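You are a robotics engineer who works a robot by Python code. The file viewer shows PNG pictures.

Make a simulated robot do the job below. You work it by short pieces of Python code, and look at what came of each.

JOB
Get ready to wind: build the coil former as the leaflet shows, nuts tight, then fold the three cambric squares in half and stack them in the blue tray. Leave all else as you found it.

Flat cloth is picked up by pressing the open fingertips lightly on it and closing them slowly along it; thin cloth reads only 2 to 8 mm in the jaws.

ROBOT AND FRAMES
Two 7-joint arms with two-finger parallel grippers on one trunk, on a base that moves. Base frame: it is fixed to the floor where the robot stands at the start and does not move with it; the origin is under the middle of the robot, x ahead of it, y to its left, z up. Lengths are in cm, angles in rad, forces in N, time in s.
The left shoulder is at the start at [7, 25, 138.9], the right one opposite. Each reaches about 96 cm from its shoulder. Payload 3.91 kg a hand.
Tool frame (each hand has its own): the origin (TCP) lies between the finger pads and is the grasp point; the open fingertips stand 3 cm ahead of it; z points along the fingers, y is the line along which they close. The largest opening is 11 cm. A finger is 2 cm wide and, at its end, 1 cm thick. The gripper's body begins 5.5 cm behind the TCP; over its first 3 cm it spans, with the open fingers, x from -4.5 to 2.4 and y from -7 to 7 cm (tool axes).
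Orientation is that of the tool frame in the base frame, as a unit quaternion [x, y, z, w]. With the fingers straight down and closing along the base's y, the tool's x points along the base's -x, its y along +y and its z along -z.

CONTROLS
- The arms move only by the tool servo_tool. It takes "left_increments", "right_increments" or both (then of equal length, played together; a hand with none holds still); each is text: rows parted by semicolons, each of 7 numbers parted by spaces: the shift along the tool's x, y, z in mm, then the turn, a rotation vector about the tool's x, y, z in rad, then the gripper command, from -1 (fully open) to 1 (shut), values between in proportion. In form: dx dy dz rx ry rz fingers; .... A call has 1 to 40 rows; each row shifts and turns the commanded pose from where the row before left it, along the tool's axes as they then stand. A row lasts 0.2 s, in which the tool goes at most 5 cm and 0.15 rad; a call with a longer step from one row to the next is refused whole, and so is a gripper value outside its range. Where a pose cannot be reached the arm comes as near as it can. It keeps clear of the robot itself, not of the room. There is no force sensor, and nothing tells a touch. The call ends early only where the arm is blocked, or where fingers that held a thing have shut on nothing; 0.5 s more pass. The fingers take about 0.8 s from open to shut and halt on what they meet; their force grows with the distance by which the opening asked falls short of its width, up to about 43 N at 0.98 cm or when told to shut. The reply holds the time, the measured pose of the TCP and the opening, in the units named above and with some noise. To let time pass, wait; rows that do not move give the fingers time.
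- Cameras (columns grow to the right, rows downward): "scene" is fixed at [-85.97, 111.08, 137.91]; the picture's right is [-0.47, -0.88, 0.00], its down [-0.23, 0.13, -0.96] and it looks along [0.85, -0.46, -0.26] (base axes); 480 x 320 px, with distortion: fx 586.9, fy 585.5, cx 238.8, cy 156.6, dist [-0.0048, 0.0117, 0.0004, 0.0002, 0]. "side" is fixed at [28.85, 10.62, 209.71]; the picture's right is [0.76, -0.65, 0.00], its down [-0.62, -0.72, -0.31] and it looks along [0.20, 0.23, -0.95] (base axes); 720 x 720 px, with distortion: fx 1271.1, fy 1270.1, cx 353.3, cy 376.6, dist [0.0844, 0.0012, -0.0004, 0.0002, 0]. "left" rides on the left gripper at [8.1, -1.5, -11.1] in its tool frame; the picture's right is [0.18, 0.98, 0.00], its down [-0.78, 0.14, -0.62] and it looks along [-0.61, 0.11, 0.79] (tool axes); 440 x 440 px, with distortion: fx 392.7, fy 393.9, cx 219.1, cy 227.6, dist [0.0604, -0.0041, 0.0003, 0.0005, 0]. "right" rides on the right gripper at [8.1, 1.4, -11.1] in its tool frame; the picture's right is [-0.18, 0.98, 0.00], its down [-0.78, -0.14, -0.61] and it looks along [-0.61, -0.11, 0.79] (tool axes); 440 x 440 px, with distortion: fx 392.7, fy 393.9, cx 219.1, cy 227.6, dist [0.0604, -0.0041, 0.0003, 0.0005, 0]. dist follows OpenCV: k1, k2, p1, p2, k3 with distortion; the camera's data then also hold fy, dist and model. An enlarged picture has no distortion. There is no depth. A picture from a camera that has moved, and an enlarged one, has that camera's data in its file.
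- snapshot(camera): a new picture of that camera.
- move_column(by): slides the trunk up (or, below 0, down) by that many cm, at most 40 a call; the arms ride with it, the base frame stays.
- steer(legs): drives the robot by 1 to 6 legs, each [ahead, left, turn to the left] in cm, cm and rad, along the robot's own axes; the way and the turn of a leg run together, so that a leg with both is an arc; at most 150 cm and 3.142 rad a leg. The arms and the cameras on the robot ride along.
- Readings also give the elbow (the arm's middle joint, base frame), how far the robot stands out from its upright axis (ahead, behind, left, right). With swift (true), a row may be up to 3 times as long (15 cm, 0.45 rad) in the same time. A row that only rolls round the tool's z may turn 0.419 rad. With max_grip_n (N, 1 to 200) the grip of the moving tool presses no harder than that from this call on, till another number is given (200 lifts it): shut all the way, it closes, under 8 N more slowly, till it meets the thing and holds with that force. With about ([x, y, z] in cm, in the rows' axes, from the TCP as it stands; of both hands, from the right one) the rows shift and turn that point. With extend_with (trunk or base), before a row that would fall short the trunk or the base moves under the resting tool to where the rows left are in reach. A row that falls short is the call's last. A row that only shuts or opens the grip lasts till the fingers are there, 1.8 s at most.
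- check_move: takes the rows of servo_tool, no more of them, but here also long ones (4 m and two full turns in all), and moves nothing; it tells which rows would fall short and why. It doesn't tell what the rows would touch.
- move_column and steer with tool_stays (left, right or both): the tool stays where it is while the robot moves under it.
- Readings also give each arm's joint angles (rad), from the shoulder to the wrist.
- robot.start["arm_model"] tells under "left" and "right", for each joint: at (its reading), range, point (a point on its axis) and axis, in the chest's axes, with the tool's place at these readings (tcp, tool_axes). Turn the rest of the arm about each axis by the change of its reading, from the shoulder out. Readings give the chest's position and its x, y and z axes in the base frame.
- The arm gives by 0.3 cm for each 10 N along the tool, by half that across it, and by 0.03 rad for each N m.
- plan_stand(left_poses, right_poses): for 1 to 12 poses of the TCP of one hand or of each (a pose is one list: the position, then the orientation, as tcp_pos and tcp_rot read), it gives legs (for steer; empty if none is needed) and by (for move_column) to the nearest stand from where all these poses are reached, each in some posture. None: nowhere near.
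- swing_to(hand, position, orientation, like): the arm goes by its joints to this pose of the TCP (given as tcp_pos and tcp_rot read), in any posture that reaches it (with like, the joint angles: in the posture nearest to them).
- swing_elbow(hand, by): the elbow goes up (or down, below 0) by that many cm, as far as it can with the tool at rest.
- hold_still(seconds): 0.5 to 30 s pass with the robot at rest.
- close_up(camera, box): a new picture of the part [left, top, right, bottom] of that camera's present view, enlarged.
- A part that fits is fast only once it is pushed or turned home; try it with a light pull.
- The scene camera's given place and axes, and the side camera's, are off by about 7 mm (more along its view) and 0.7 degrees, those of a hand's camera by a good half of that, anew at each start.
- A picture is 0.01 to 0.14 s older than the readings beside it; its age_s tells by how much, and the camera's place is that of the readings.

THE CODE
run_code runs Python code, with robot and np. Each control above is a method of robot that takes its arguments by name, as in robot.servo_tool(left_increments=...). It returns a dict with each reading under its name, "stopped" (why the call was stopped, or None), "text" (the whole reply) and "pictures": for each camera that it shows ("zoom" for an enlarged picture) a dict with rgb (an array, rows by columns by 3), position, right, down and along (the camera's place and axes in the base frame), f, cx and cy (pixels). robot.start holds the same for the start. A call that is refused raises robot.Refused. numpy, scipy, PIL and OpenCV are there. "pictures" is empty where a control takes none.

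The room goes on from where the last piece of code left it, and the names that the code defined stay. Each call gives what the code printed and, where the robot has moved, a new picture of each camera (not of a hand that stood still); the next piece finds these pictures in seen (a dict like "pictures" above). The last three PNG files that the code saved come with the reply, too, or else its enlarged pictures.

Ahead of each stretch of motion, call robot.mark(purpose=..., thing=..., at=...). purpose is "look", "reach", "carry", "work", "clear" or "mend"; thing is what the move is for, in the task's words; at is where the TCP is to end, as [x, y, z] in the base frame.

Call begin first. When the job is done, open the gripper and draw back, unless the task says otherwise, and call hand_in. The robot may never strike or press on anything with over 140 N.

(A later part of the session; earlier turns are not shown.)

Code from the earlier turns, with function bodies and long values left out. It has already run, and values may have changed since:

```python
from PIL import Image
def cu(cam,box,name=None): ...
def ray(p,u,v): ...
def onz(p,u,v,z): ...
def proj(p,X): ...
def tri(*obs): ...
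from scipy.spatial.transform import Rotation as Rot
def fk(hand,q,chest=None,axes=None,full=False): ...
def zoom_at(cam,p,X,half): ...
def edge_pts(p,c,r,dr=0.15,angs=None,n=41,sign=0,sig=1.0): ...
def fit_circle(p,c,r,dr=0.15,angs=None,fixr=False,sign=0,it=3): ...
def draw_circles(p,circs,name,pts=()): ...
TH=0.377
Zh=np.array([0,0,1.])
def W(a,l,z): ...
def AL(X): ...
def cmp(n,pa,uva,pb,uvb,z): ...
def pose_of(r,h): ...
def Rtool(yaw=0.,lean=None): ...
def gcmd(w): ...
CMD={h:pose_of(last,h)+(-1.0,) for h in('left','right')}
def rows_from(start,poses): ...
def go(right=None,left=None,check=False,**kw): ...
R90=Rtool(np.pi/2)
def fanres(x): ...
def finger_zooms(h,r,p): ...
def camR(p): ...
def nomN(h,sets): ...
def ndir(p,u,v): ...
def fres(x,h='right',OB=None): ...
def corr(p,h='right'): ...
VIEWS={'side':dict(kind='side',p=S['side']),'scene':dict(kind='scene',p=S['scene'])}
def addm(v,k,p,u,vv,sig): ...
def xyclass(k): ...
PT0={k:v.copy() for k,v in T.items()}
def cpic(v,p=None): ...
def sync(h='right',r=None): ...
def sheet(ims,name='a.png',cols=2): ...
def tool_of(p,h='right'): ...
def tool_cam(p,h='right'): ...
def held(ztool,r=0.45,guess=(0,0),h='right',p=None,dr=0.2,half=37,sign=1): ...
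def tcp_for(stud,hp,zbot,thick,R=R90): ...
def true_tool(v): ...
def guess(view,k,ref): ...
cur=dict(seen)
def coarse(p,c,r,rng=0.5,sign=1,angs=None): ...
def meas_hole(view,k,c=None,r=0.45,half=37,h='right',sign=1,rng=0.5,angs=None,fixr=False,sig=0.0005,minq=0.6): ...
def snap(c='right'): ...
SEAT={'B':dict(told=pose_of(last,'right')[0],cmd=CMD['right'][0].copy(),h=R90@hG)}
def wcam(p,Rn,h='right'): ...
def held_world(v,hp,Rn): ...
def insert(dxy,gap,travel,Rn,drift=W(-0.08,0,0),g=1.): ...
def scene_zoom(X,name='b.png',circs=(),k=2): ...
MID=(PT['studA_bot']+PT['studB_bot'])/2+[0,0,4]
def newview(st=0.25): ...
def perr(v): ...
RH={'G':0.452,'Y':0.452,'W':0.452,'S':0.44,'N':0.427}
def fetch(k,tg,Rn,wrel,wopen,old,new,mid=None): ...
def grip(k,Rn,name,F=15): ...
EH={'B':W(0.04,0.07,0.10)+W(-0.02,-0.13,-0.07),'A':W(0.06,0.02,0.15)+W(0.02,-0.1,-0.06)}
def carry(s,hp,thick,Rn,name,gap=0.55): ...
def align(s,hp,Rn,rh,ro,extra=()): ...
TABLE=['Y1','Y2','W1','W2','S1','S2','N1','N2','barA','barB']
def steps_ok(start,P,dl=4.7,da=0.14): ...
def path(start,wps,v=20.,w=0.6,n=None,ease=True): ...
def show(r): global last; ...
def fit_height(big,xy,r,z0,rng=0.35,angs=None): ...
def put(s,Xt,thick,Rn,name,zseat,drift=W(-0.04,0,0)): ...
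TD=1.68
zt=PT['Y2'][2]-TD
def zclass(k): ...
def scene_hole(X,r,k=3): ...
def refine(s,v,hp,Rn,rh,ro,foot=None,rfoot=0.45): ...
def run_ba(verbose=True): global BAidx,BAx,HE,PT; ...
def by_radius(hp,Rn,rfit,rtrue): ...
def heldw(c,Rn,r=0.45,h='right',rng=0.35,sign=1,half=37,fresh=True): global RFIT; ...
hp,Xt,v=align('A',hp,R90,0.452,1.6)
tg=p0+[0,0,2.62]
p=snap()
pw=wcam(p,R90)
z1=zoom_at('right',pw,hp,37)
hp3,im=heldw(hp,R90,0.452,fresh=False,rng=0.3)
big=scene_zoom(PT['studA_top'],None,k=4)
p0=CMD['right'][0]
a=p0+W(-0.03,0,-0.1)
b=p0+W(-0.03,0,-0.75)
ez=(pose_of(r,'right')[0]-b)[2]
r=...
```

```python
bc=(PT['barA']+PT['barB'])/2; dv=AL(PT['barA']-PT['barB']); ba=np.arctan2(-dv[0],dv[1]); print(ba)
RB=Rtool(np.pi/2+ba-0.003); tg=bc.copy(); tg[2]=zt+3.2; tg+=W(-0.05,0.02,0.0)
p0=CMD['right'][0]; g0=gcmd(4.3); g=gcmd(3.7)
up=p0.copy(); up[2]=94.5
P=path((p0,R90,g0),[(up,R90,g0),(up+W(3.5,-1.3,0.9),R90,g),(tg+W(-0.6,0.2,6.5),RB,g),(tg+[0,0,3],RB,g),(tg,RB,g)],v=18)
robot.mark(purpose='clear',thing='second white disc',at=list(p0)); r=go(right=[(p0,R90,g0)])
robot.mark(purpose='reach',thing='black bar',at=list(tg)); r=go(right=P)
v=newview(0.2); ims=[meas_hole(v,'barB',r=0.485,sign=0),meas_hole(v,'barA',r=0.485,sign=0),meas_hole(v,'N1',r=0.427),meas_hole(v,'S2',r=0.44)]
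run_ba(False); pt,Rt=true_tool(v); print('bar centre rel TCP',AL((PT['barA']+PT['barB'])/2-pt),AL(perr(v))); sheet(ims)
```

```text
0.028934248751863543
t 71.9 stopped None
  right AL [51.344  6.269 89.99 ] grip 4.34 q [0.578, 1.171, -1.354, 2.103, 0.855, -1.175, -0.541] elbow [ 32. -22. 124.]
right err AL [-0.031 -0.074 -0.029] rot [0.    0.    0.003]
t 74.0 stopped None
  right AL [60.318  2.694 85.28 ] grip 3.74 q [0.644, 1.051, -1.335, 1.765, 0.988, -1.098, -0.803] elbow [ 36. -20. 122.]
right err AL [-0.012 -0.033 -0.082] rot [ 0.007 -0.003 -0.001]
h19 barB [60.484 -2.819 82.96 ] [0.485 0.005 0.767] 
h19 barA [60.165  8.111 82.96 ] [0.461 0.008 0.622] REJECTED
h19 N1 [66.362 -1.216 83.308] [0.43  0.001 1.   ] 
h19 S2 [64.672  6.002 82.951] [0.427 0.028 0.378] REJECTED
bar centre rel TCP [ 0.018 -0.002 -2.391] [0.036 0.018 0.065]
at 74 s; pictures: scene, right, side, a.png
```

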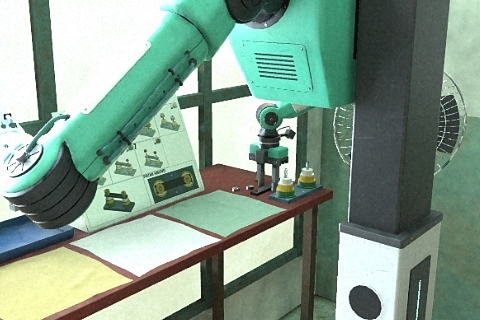

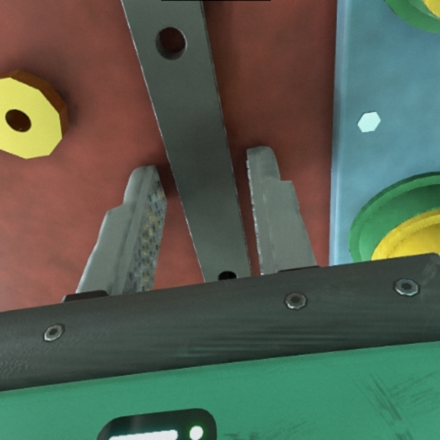

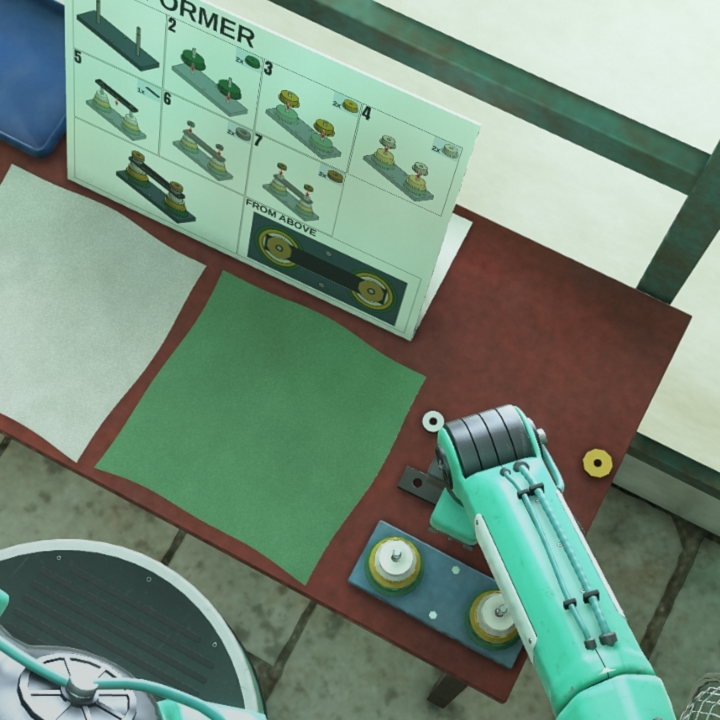

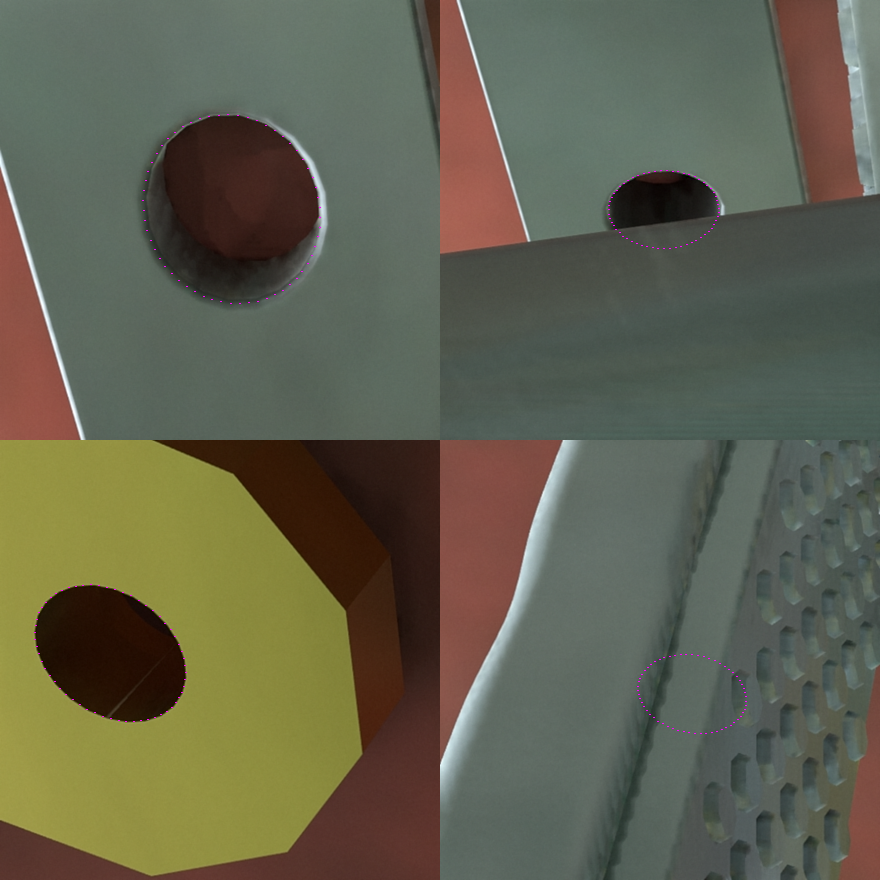

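```python
relB=PT['barB']-pt; relA=PT['barA']-pt
robot.mark(purpose='reach',thing='black bar',at=list(tg))
r=go(right=[(CMD['right'][0],RB,1.0)],max_grip_n=20); TABLE.remove('barA'); TABLE.remove('barB')
def bar_holes(relA,relB,Rn):
    hB,imB=heldw(relB,Rn,0.48,sign=0,rng=0.2)
    zp=wcam(zoom_at('right',wcam(cur['right'],Rn),relA,37),Rn); an=TH+np.linspace(1.02*np.pi,1.98*np.pi,40)
    c=coarse(zp,relA,0.465,0.2,1,an); f=fit_circle(zp,c,0.465,0.06,angs=an,sign=1,fixr=True); print('A',AL(f[0]),f[1:],'span',np.linalg.norm(f[0]-hB))
    return f[0],hB,[imB,draw_circles(zp,[f[:2]],None)]
hA,hB,ims=bar_holes(relA,relB,RB); sheet(ims,'c.png')
dv=AL(hA-hB); angh=np.arctan2(-dv[0],dv[1]); ds=AL(PT['studA_top']-PT['studB_top']); angs_=np.arctan2(-ds[0],ds[1]); print(angh,angs_)
RS=Rot.from_rotvec(Zh*(angs_-angh-0.002)).as_matrix(); RB2=RS@RB
hA,hB=RS@hA,RS@hB
mid=(PT['studA_top']+PT['studB_top'])/2
hov=mid+[0,0,0.8+0.55]-(hA+hB)/2-W(0.04,-0.045,0.02); p0=CMD['right'][0]
P=path(CMD['right'],[(p0+W(0,0,4),RB,1.),(hov+W(4.5,1.0,0.8),RB2,1.),(hov,RB2,1.)],v=14)
robot.mark(purpose='carry',thing='black bar',at=list(hov)); r=go(right=P)
v=newview(); ims=[meas_hole(v,k,r=RH[k[0]],minq=0.7) for k in('N1','S1','S2')]
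hA2,hB2,ims2=bar_holes(hA,hB,RB2); sheet(ims+ims2,cols=3); _=scene_zoom(mid)
```

```text
t 75.5 stopped None
  right AL [60.303  2.765 85.34 ] grip 2.31 q [0.644, 1.049, -1.335, 1.768, 0.979, -1.107, -0.794] elbow [ 36. -19. 122.]
right err AL [-0.027  0.037 -0.022] rot [-0.002 -0.004 -0.001]
held AL [ 0.213 -5.525 -2.391] [0.488 0.006 0.778]
A [-0.138  5.478 -2.391] (0.465, 0.003589805245040739, 0.9) span 11.008668550158356
0.031870241323624454 -0.00039269493388802737
t 77.6 stopped None
  right AL [51.415  0.745 94.68 ] grip 2.31 q [0.602, 1.342, -1.3, 2.15, 0.991, -1.136, -0.665] elbow [ 29. -24. 130.]
right err AL [-0.01  -0.113 -0.058] rot [0.002 0.001 0.004]
N1 out of view
h20 S1 [66.693  9.623 82.942] [0.438 0.002 0.967] 
h20 S2 [64.694  5.497 82.942] [0.438 0.002 1.   ] 
held AL [-0.049 -5.642 -2.391] [0.389 0.013 0.589]
A [ 0.071  5.511 -2.391] (0.465, 0.0139120787538215, 0.575) span 11.152984129177623
at 78 s; pictures: scene, right, side, c.png, a.png, b.png
```

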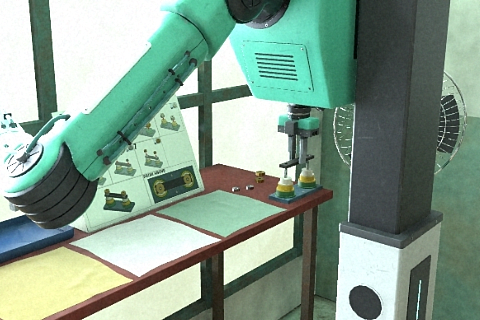

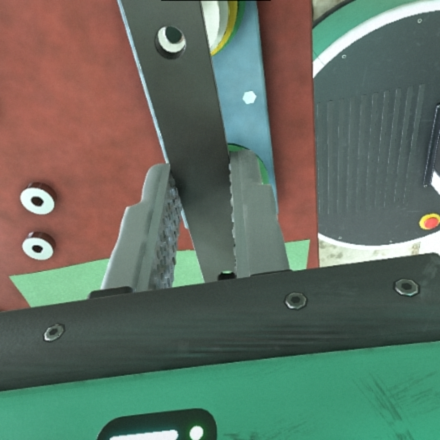

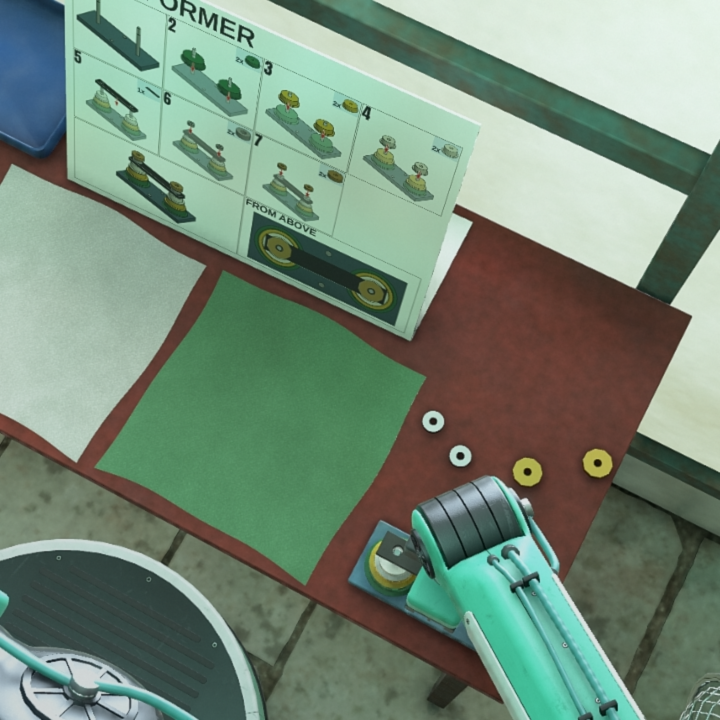

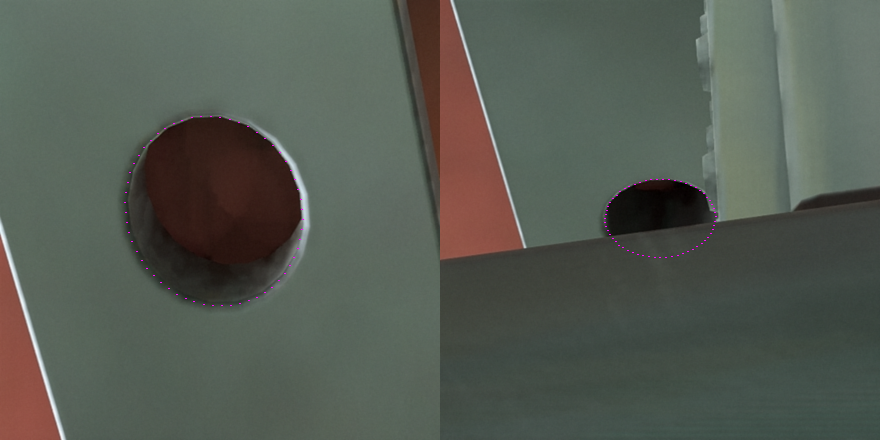

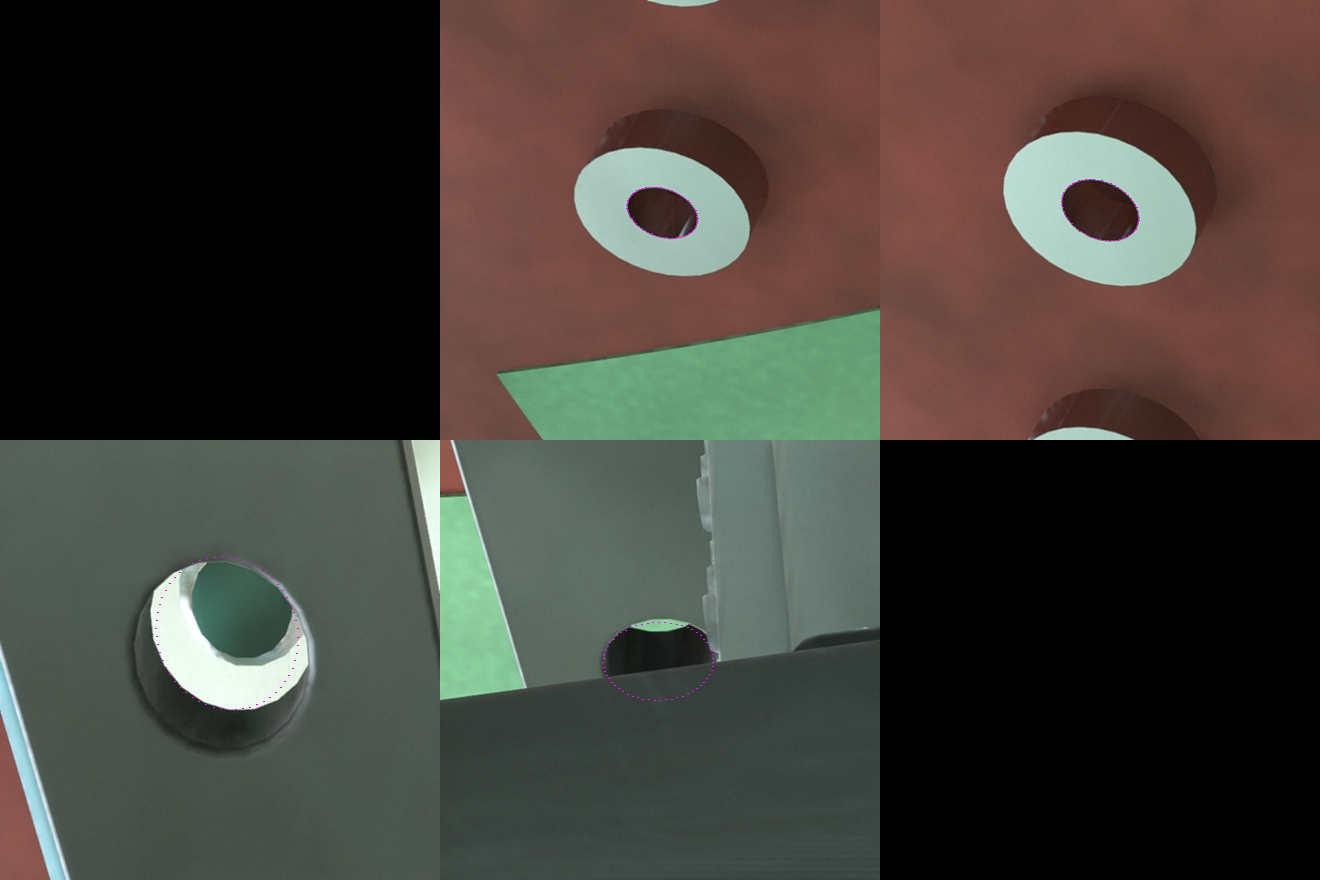

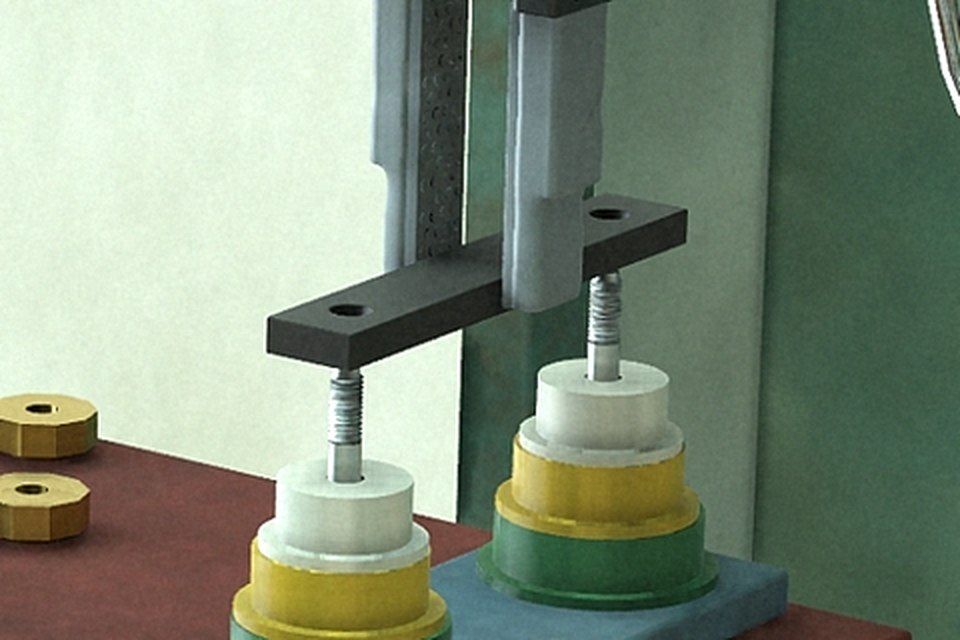

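```python
ims=[meas_hole(v,'studB_top',r=0.3,sign=1,fixr=True,rng=0.3,angs=TH+np.linspace(-0.1*np.pi,1.05*np.pi,40),minq=0.5)]
PT0['bolt2']=PT['bolt2']; ims.append(meas_hole(v,'bolt2',r=0.359,sign=-1,sig=0.001))
pw=wcam(VIEWS[v]['p'],RB2)
run_ba(False)
for k,h_ in(('heldbarA',hA),('heldbarB',hB)):
    X=held_world(v,h_,RB2); PT0[k]=X; addm(v,k,pw,*proj(pw,h_)[0],0.001 if k[-1]=='B' else 0.002)
    big=scene_zoom(X,None,k=3); c=coarse(big,X,0.47,0.6,1); f=fit_circle(big,c,0.47,0.1,sign=1,fixr=True,it=1); print(k,AL(X),f[1:])
    addm('scene',k,big,*proj(big,f[0])[0],0.0003); u,vv=proj(big,X)[0].astype(int); ims.append(draw_circles(big,[f[:2]],None).crop((u-150,vv-100,u+150,vv+200)))
zp=cpic('side',zoom_at('side',cpic('side'),PT0['heldbarA'],60)); f=fit_circle(zp,PT0['heldbarA'],0.485,0.12); print('side',AL(f[0]),f[1:]); ims.append(draw_circles(zp,[f[:2],(PT['studA_top'],0.3)],None).crop((260,260,460,460)))
if f[3]>0.6: addm('side','heldbarA',zp,*proj(zp,f[0])[0],0.00015)
run_ba(False); sheet(ims,cols=3)
for s in 'AB': print(s,AL(PT['heldbar'+s]),AL(PT['stud%s_top'%s]-PT['heldbar'+s]))
print(np.linalg.norm(PT['heldbarA']-PT['heldbarB']),AL(true_tool(v)[0]-CMD['right'][0]))
```

```text
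h20 studB_top [51.442 -4.75  91.017] [0.3   0.015 0.575] 
h20 bolt2 [48.991  0.729 83.364] [0.361 0.009 0.744] 
heldbarA [51.476  6.254 92.376] (0.47, 0.0241824338631359, 0.4111111111111111)
heldbarB [51.501 -4.755 92.365] (0.47, 0.020850860106110064, 0.4777777777777778)
side [51.472  6.273 92.376] (np.float64(0.49526091458410015), 0.01440870043572387, 0.5777777777777777)
A [51.483  6.233 92.418] [ 0.021  0.053 -1.404]
B [51.494 -4.768 92.447] [ 0.005  0.063 -1.433]
11.000889535823687 [ 0.027 -0.086  0.039]
at 78 s; pictures: a.png
```

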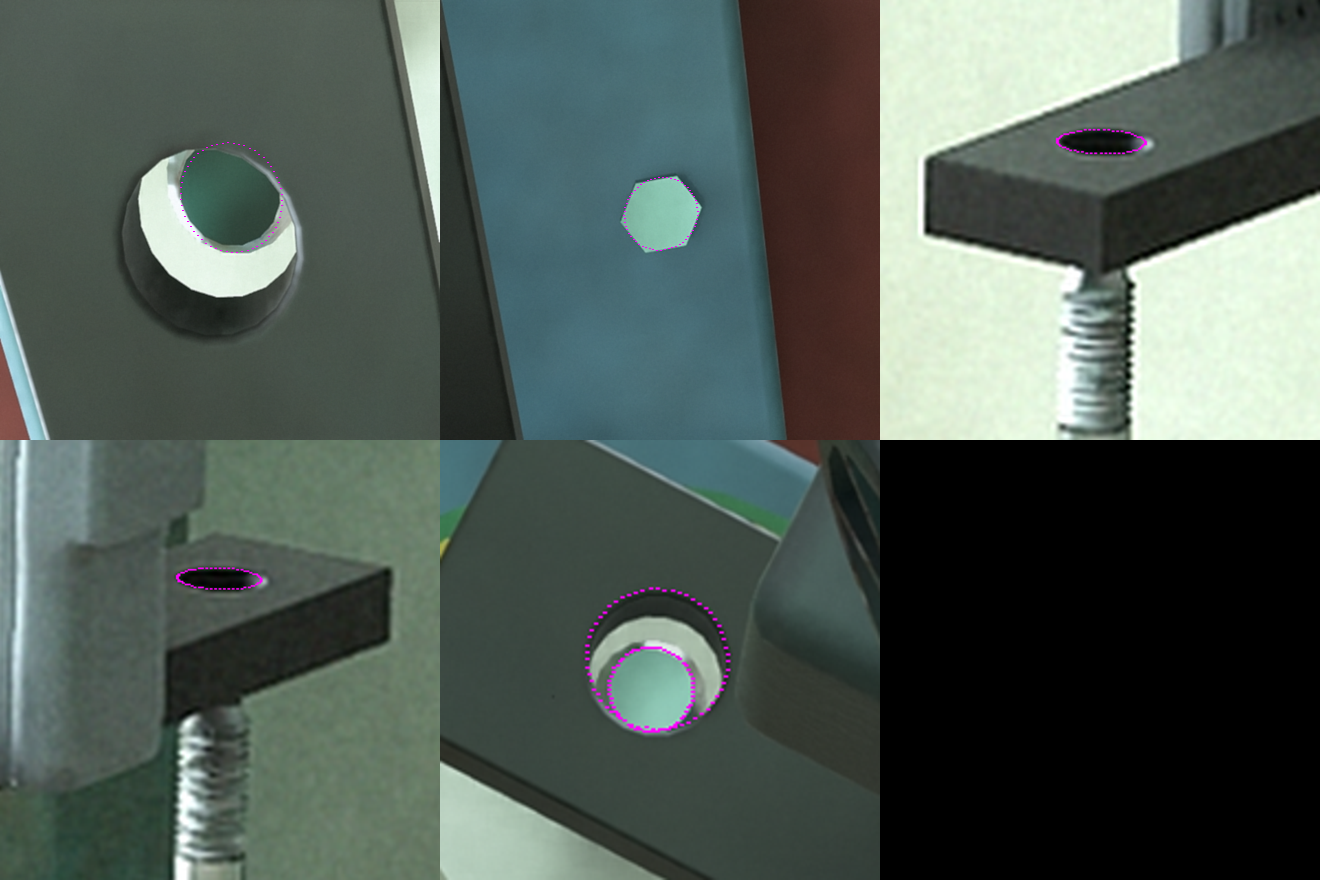

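```python
zW=PT['studA_bot'][2]+3*TD
P=insert(W(0.015,0.045,0),0.6,92.43-0.8-zW-0.03,RB2,drift=W(0,0,0))
robot.mark(purpose='carry',thing='black bar',at=list(P[-1][0])); r=go(right=P); _=scene_zoom(MID+[0,0,1])
```

```text
t 79.1 stopped None
  right AL [51.379  0.845 91.48 ] grip 2.31 q [0.565, 1.297, -1.319, 2.087, 0.944, -1.093, -0.66] elbow [ 30. -24. 129.]
right err AL [-0.061 -0.058  0.027] rot [0.004 0.001 0.004]
at 79 s; pictures: scene, right, side, b.png
```

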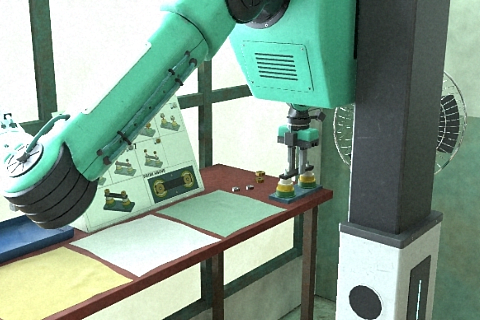

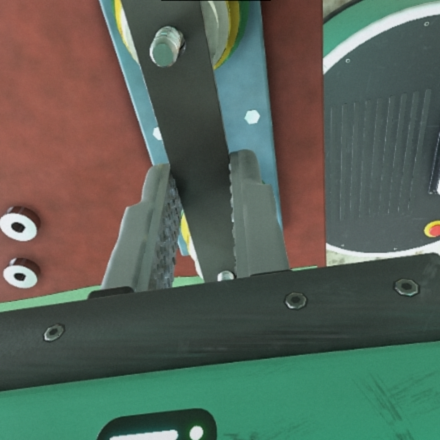

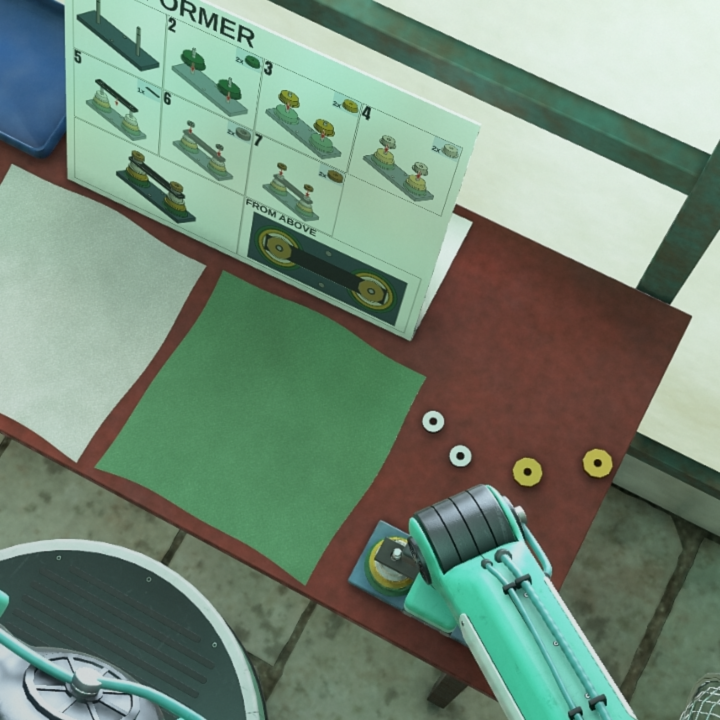

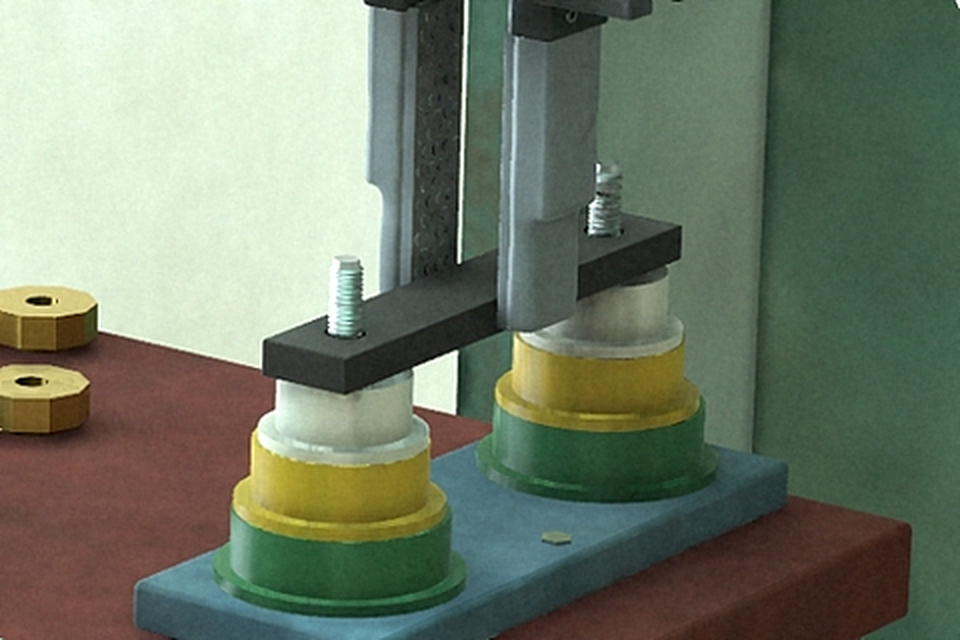

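```python
tg=PT['S2'].copy(); tg[2]=zt+3.18; tg+=W(-0.02,0.02,0.02)
fetch('S2',tg,R90,3.5,3.5,'black bar','washer')
hp=grip('S2',R90,'washer',F=12); hp=by_radius(hp,R90,RFIT,0.4395); print(AL(hp))
carry('B',hp,0.8,R90,'washer',gap=0.5)
hp,Xt,v=align('B',hp,R90,0.44,1.1)
big=scene_zoom(MID+[0,0,2],'c.png',k=3)
```

```text
t 80.0 stopped None
  right AL [51.427  0.858 91.42 ] grip 3.5 q [0.565, 1.295, -1.319, 2.086, 0.944, -1.094, -0.661] elbow [ 30. -24. 128.]
right err AL [-0.012 -0.045 -0.033] rot [0.004 0.001 0.004]
t 81.8 stopped None
  right AL [64.718  5.631 85.26 ] grip 3.5 q [0.695, 0.935, -1.312, 1.67, 1.002, -1.171, -0.791] elbow [ 39. -17. 120.]
right err AL [-0.072  0.002 -0.102] rot [ 0.002  0.001 -0.004]
h21 S2 [64.785  5.574 82.938] [0.441 0.001 1.   ] 
S2 rel TCP [ 0.066 -0.049 -2.343] pose err [0.021 0.022 0.017]
t 83.2 stopped None
  right AL [64.768  5.568 85.38 ] grip 2.06 q [0.695, 0.939, -1.309, 1.672, 1.005, -1.169, -0.794] elbow [ 39. -17. 120.]
right err AL [-0.022 -0.061  0.018] rot [ 0.003 -0.001 -0.004]
held AL [ 0.004 -0.065 -2.343] [0.438 0.001 1.   ]
[ 0.014 -0.027 -2.407]
t 85.4 stopped None
  right AL [51.451 -4.733 94.64 ] grip 2.06 q [0.606, 1.438, -1.311, 2.084, 1.079, -1.035, -0.817] elbow [ 27. -25. 133.]
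right err AL [-0.033 -0.088 -0.08 ] rot [ 0.004 -0.002  0.003]
held AL [ 0.012 -0.025 -2.407] [0.441 0.001 1.   ]
hole top [51.477 -4.733 92.221] stud [51.498 -4.707 91.013] diff [ 0.021  0.026 -1.207] pose err [-0.  0.  0.] true-cmd [-0.025 -0.071 -0.093]
at 85 s; pictures: scene, right, side, a.png, b.png, c.png
```

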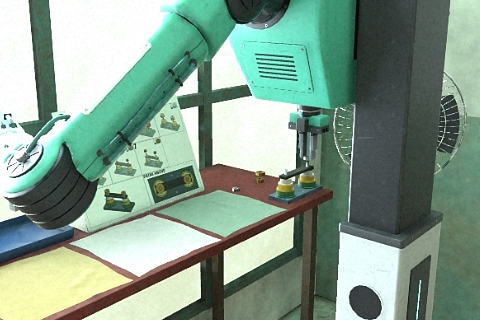

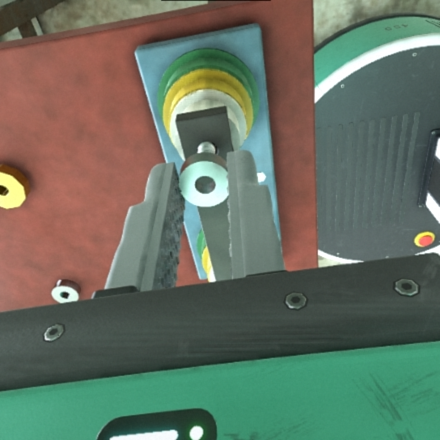

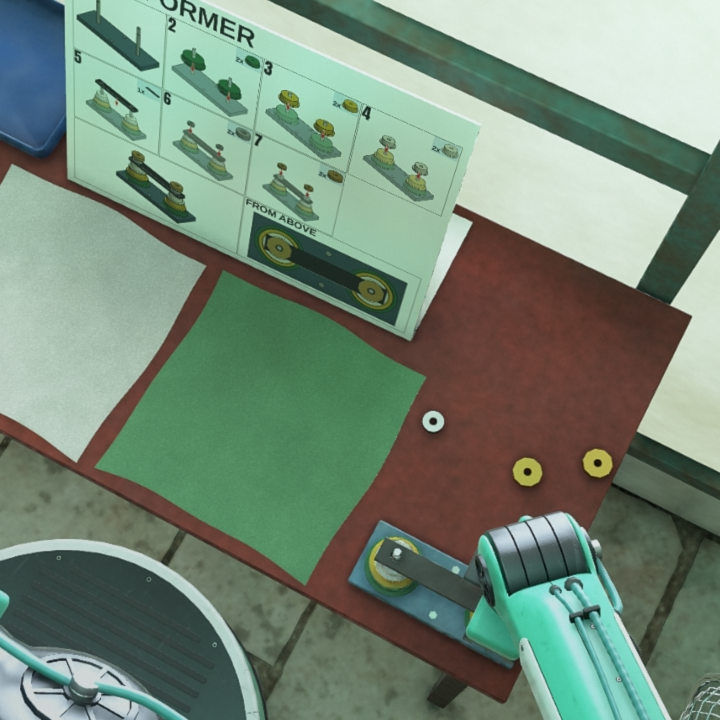

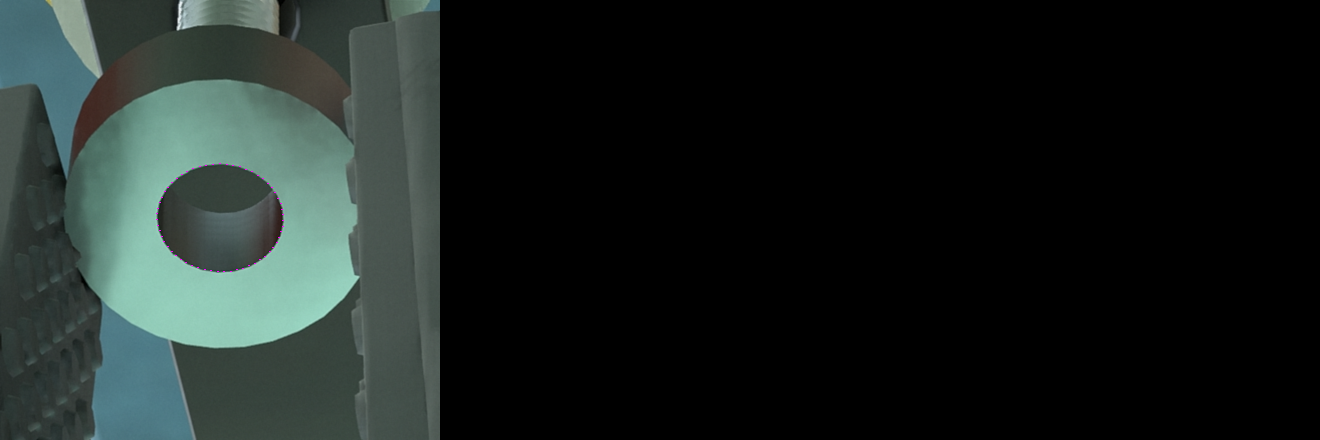

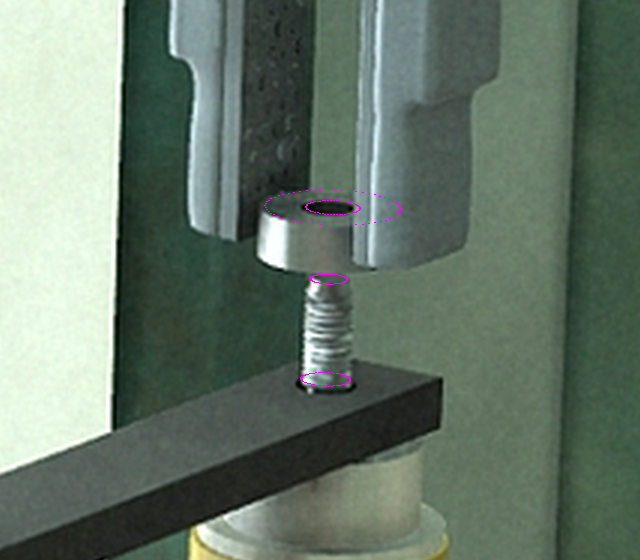

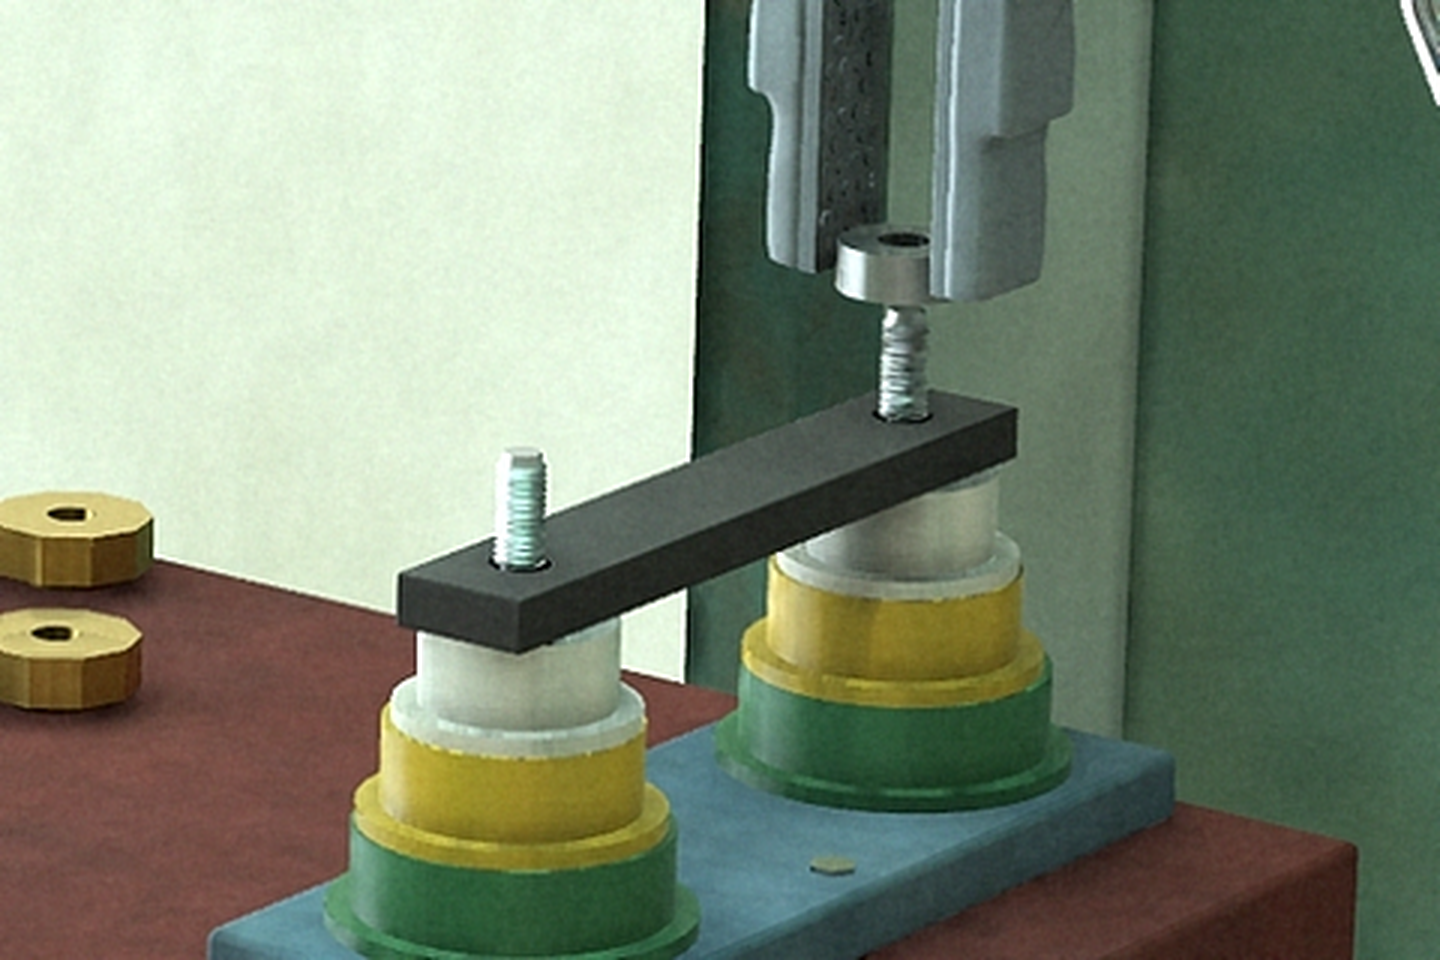

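```python
ims=[meas_hole(v,'S1',r=0.44),meas_hole(v,'N1',r=0.427,fixr=True)]
sheet(ims,'a.png')
zBar=PT['studA_bot'][2]+3*TD+0.82
Xt=refine('B',v,hp,R90,0.44,1.1,foot=zBar,rfoot=0.47)
```

```text
h22 S1 [66.768  9.622 82.937] [0.438 0.002 0.967] 
h22 N1 [66.367 -1.276 83.294] [0.427 0.002 1.   ] 
h22 studB_f178 [51.474 -4.707 89.135] [0.47  0.008 0.667] 
scene fit [0.44  0.029 0.411]
hole top [51.516 -4.695 92.21 ] stud [51.503 -4.705 91.014] diff [-0.013 -0.01  -1.196] pose err [0.029 0.004 0.045] true-cmd [ 0.003 -0.068 -0.047] in hand [ 0.029  0.017 -2.462]
at 85 s; pictures: a.png, b.png
```

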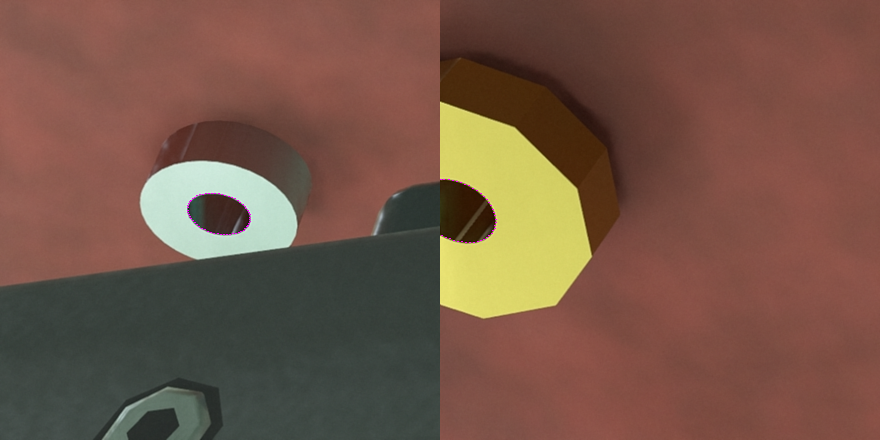

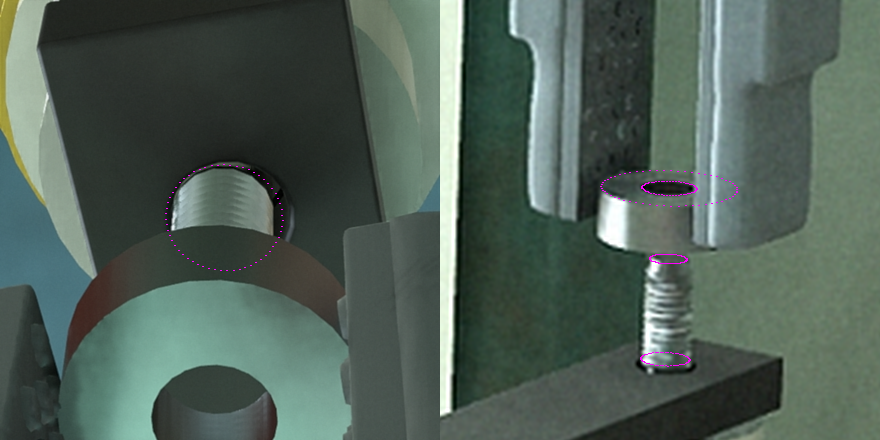

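```python
put('B',Xt+W(0.01,0.02,0),0.8,R90,'washer',zBar-0.03,drift=W(0,0,0)); _=scene_zoom(MID+[0,0,2],k=2)
```

```text
t 86.6 stopped None
  right AL [51.458 -4.768 92.41 ] grip 2.06 q [0.581, 1.405, -1.323, 2.04, 1.047, -1.005, -0.813] elbow [ 28. -25. 132.]
right err AL [-0.003 -0.094 -0.064] rot [ 0.004 -0.002  0.003]
at 87 s; pictures: scene, right, side, b.png
```

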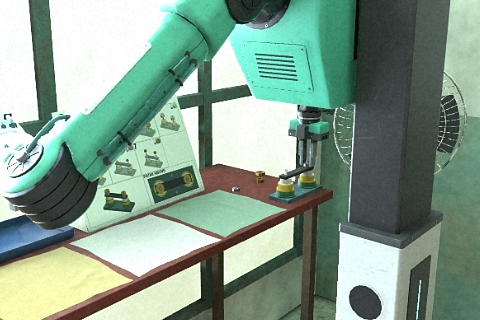

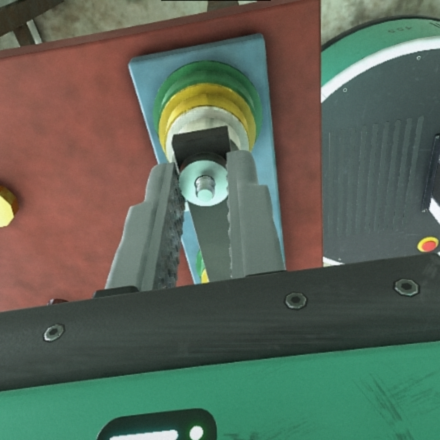

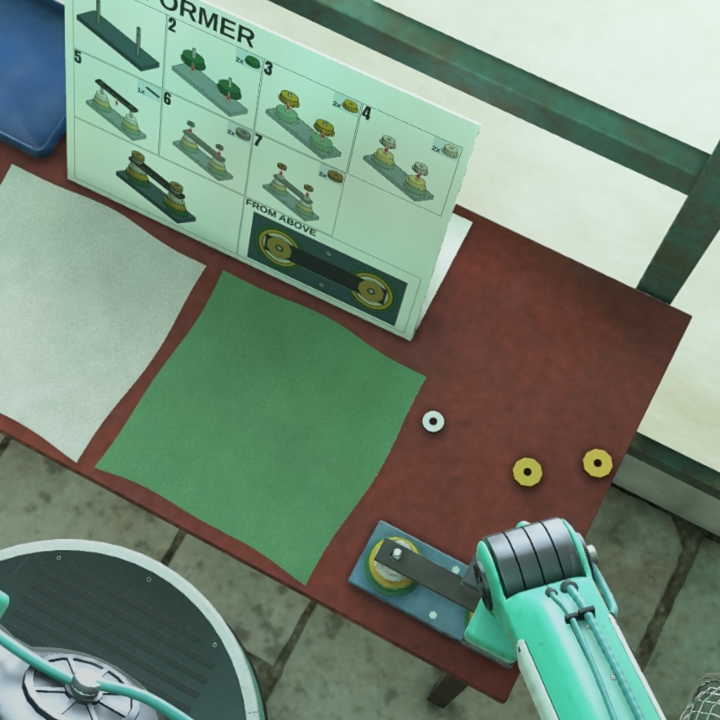

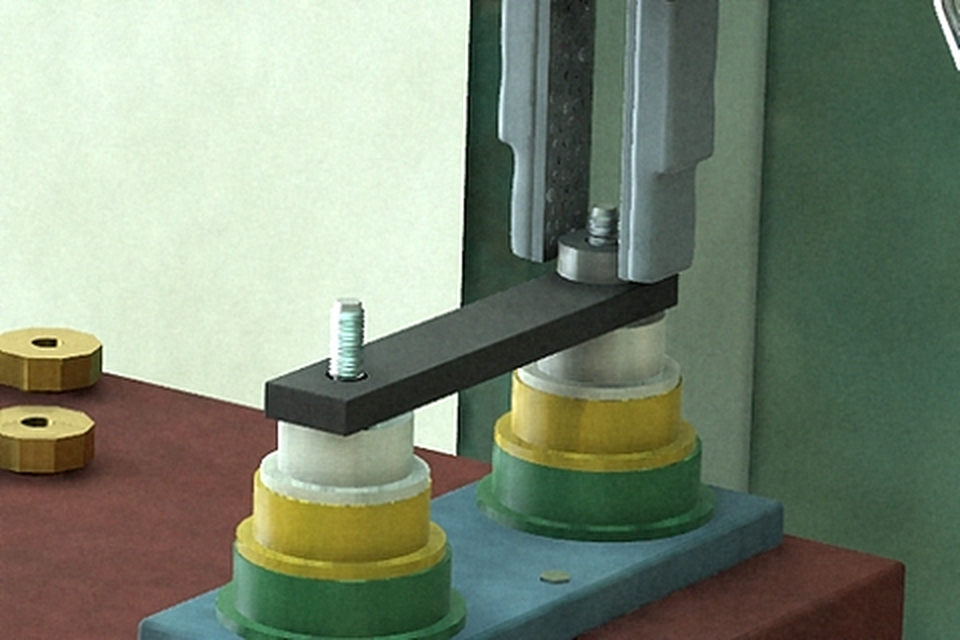

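```python
SEAT['B']=dict(cmd=CMD['right'][0].copy(),told=pose_of(last,'right')[0],h=hp.copy())
tg=PT['S1'].copy(); tg[2]=zt+3.18; tg+=W(0.0,0.02,0.02)
fetch('S1',tg,R90,3.3,3.4,'washer','second washer')
hp=grip('S1',R90,'second washer',F=12); hp=by_radius(hp,R90,RFIT,0.4395); print(AL(hp))
EH['A']=W(0.06,-0.05,0.0)
carry('A',hp,0.8,R90,'second washer',gap=0.5)
hp,Xt,v=align('A',hp,R90,0.44,1.1,extra=[dict(k='bolt1',r=0.359,sign=-1,sig=0.001)])
Xt=refine('A',v,hp,R90,0.44,1.1,foot=zBar,rfoot=0.47)
```

```text
t 87.2 stopped None
  right AL [51.425 -4.798 92.32 ] grip 3.33 q [0.579, 1.405, -1.325, 2.039, 1.047, -1.004, -0.813] elbow [ 28. -25. 132.]
right err AL [-0.036 -0.124 -0.154] rot [ 0.003 -0.001  0.003]
t 89.7 stopped None
  right AL [66.805  9.762 85.29 ] grip 3.33 q [0.721, 0.838, -1.311, 1.627, 0.981, -1.218, -0.763] elbow [ 42. -14. 118.]
right err AL [ 0.012  0.007 -0.072] rot [0.002 0.001 0.007]
h23 S1 [66.792  9.743 82.952] [0.442 0.001 1.   ] 
S1 rel TCP [-0.002 -0.04  -2.308] pose err [ 0.002 -0.005 -0.003]
t 90.8 stopped None
  right AL [66.752  9.762 85.39 ] grip 2.13 q [0.719, 0.84, -1.309, 1.632, 0.981, -1.218, -0.756] elbow [ 42. -14. 118.]
right err AL [-0.041  0.007  0.028] rot [ 0.006 -0.001  0.   ]
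held AL [ 0.006 -0.055 -2.308] [0.439 0.001 1.   ]
[ 0.009 -0.043 -2.327]
t 92.7 stopped None
  right AL [51.386  6.295 94.56 ] grip 2.13 q [0.623, 1.227, -1.318, 2.196, 0.925, -1.237, -0.539] elbow [ 32. -23. 127.]
right err AL [-0.054 -0.077 -0.081] rot [ 0.006 -0.001 -0.002]
h24 bolt1 [53.931  0.789 83.36 ] [0.344 0.015 0.691] 
held AL [ 0.006 -0.043 -2.327] [0.44  0.001 1.   ]
hole top [51.495  6.249 92.24 ] stud [51.505  6.281 91.012] diff [ 0.01   0.032 -1.228] pose err [ 0.077 -0.018  0.013] true-cmd [ 0.045 -0.09  -0.074]
h24 studA_f178 [51.357  6.347 89.135] [0.47  0.011 0.722] 
scene fit [0.44  0.03  0.411]
hole top [51.549  6.196 92.218] stud [51.494  6.281 91.019] diff [-0.056  0.084 -1.199] pose err [ 0.149 -0.007 -0.115] true-cmd [ 0.117 -0.079 -0.201] in hand [-0.008 -0.096 -2.222]
at 93 s; pictures: scene, right, side, c.png, a.png, b.png
```

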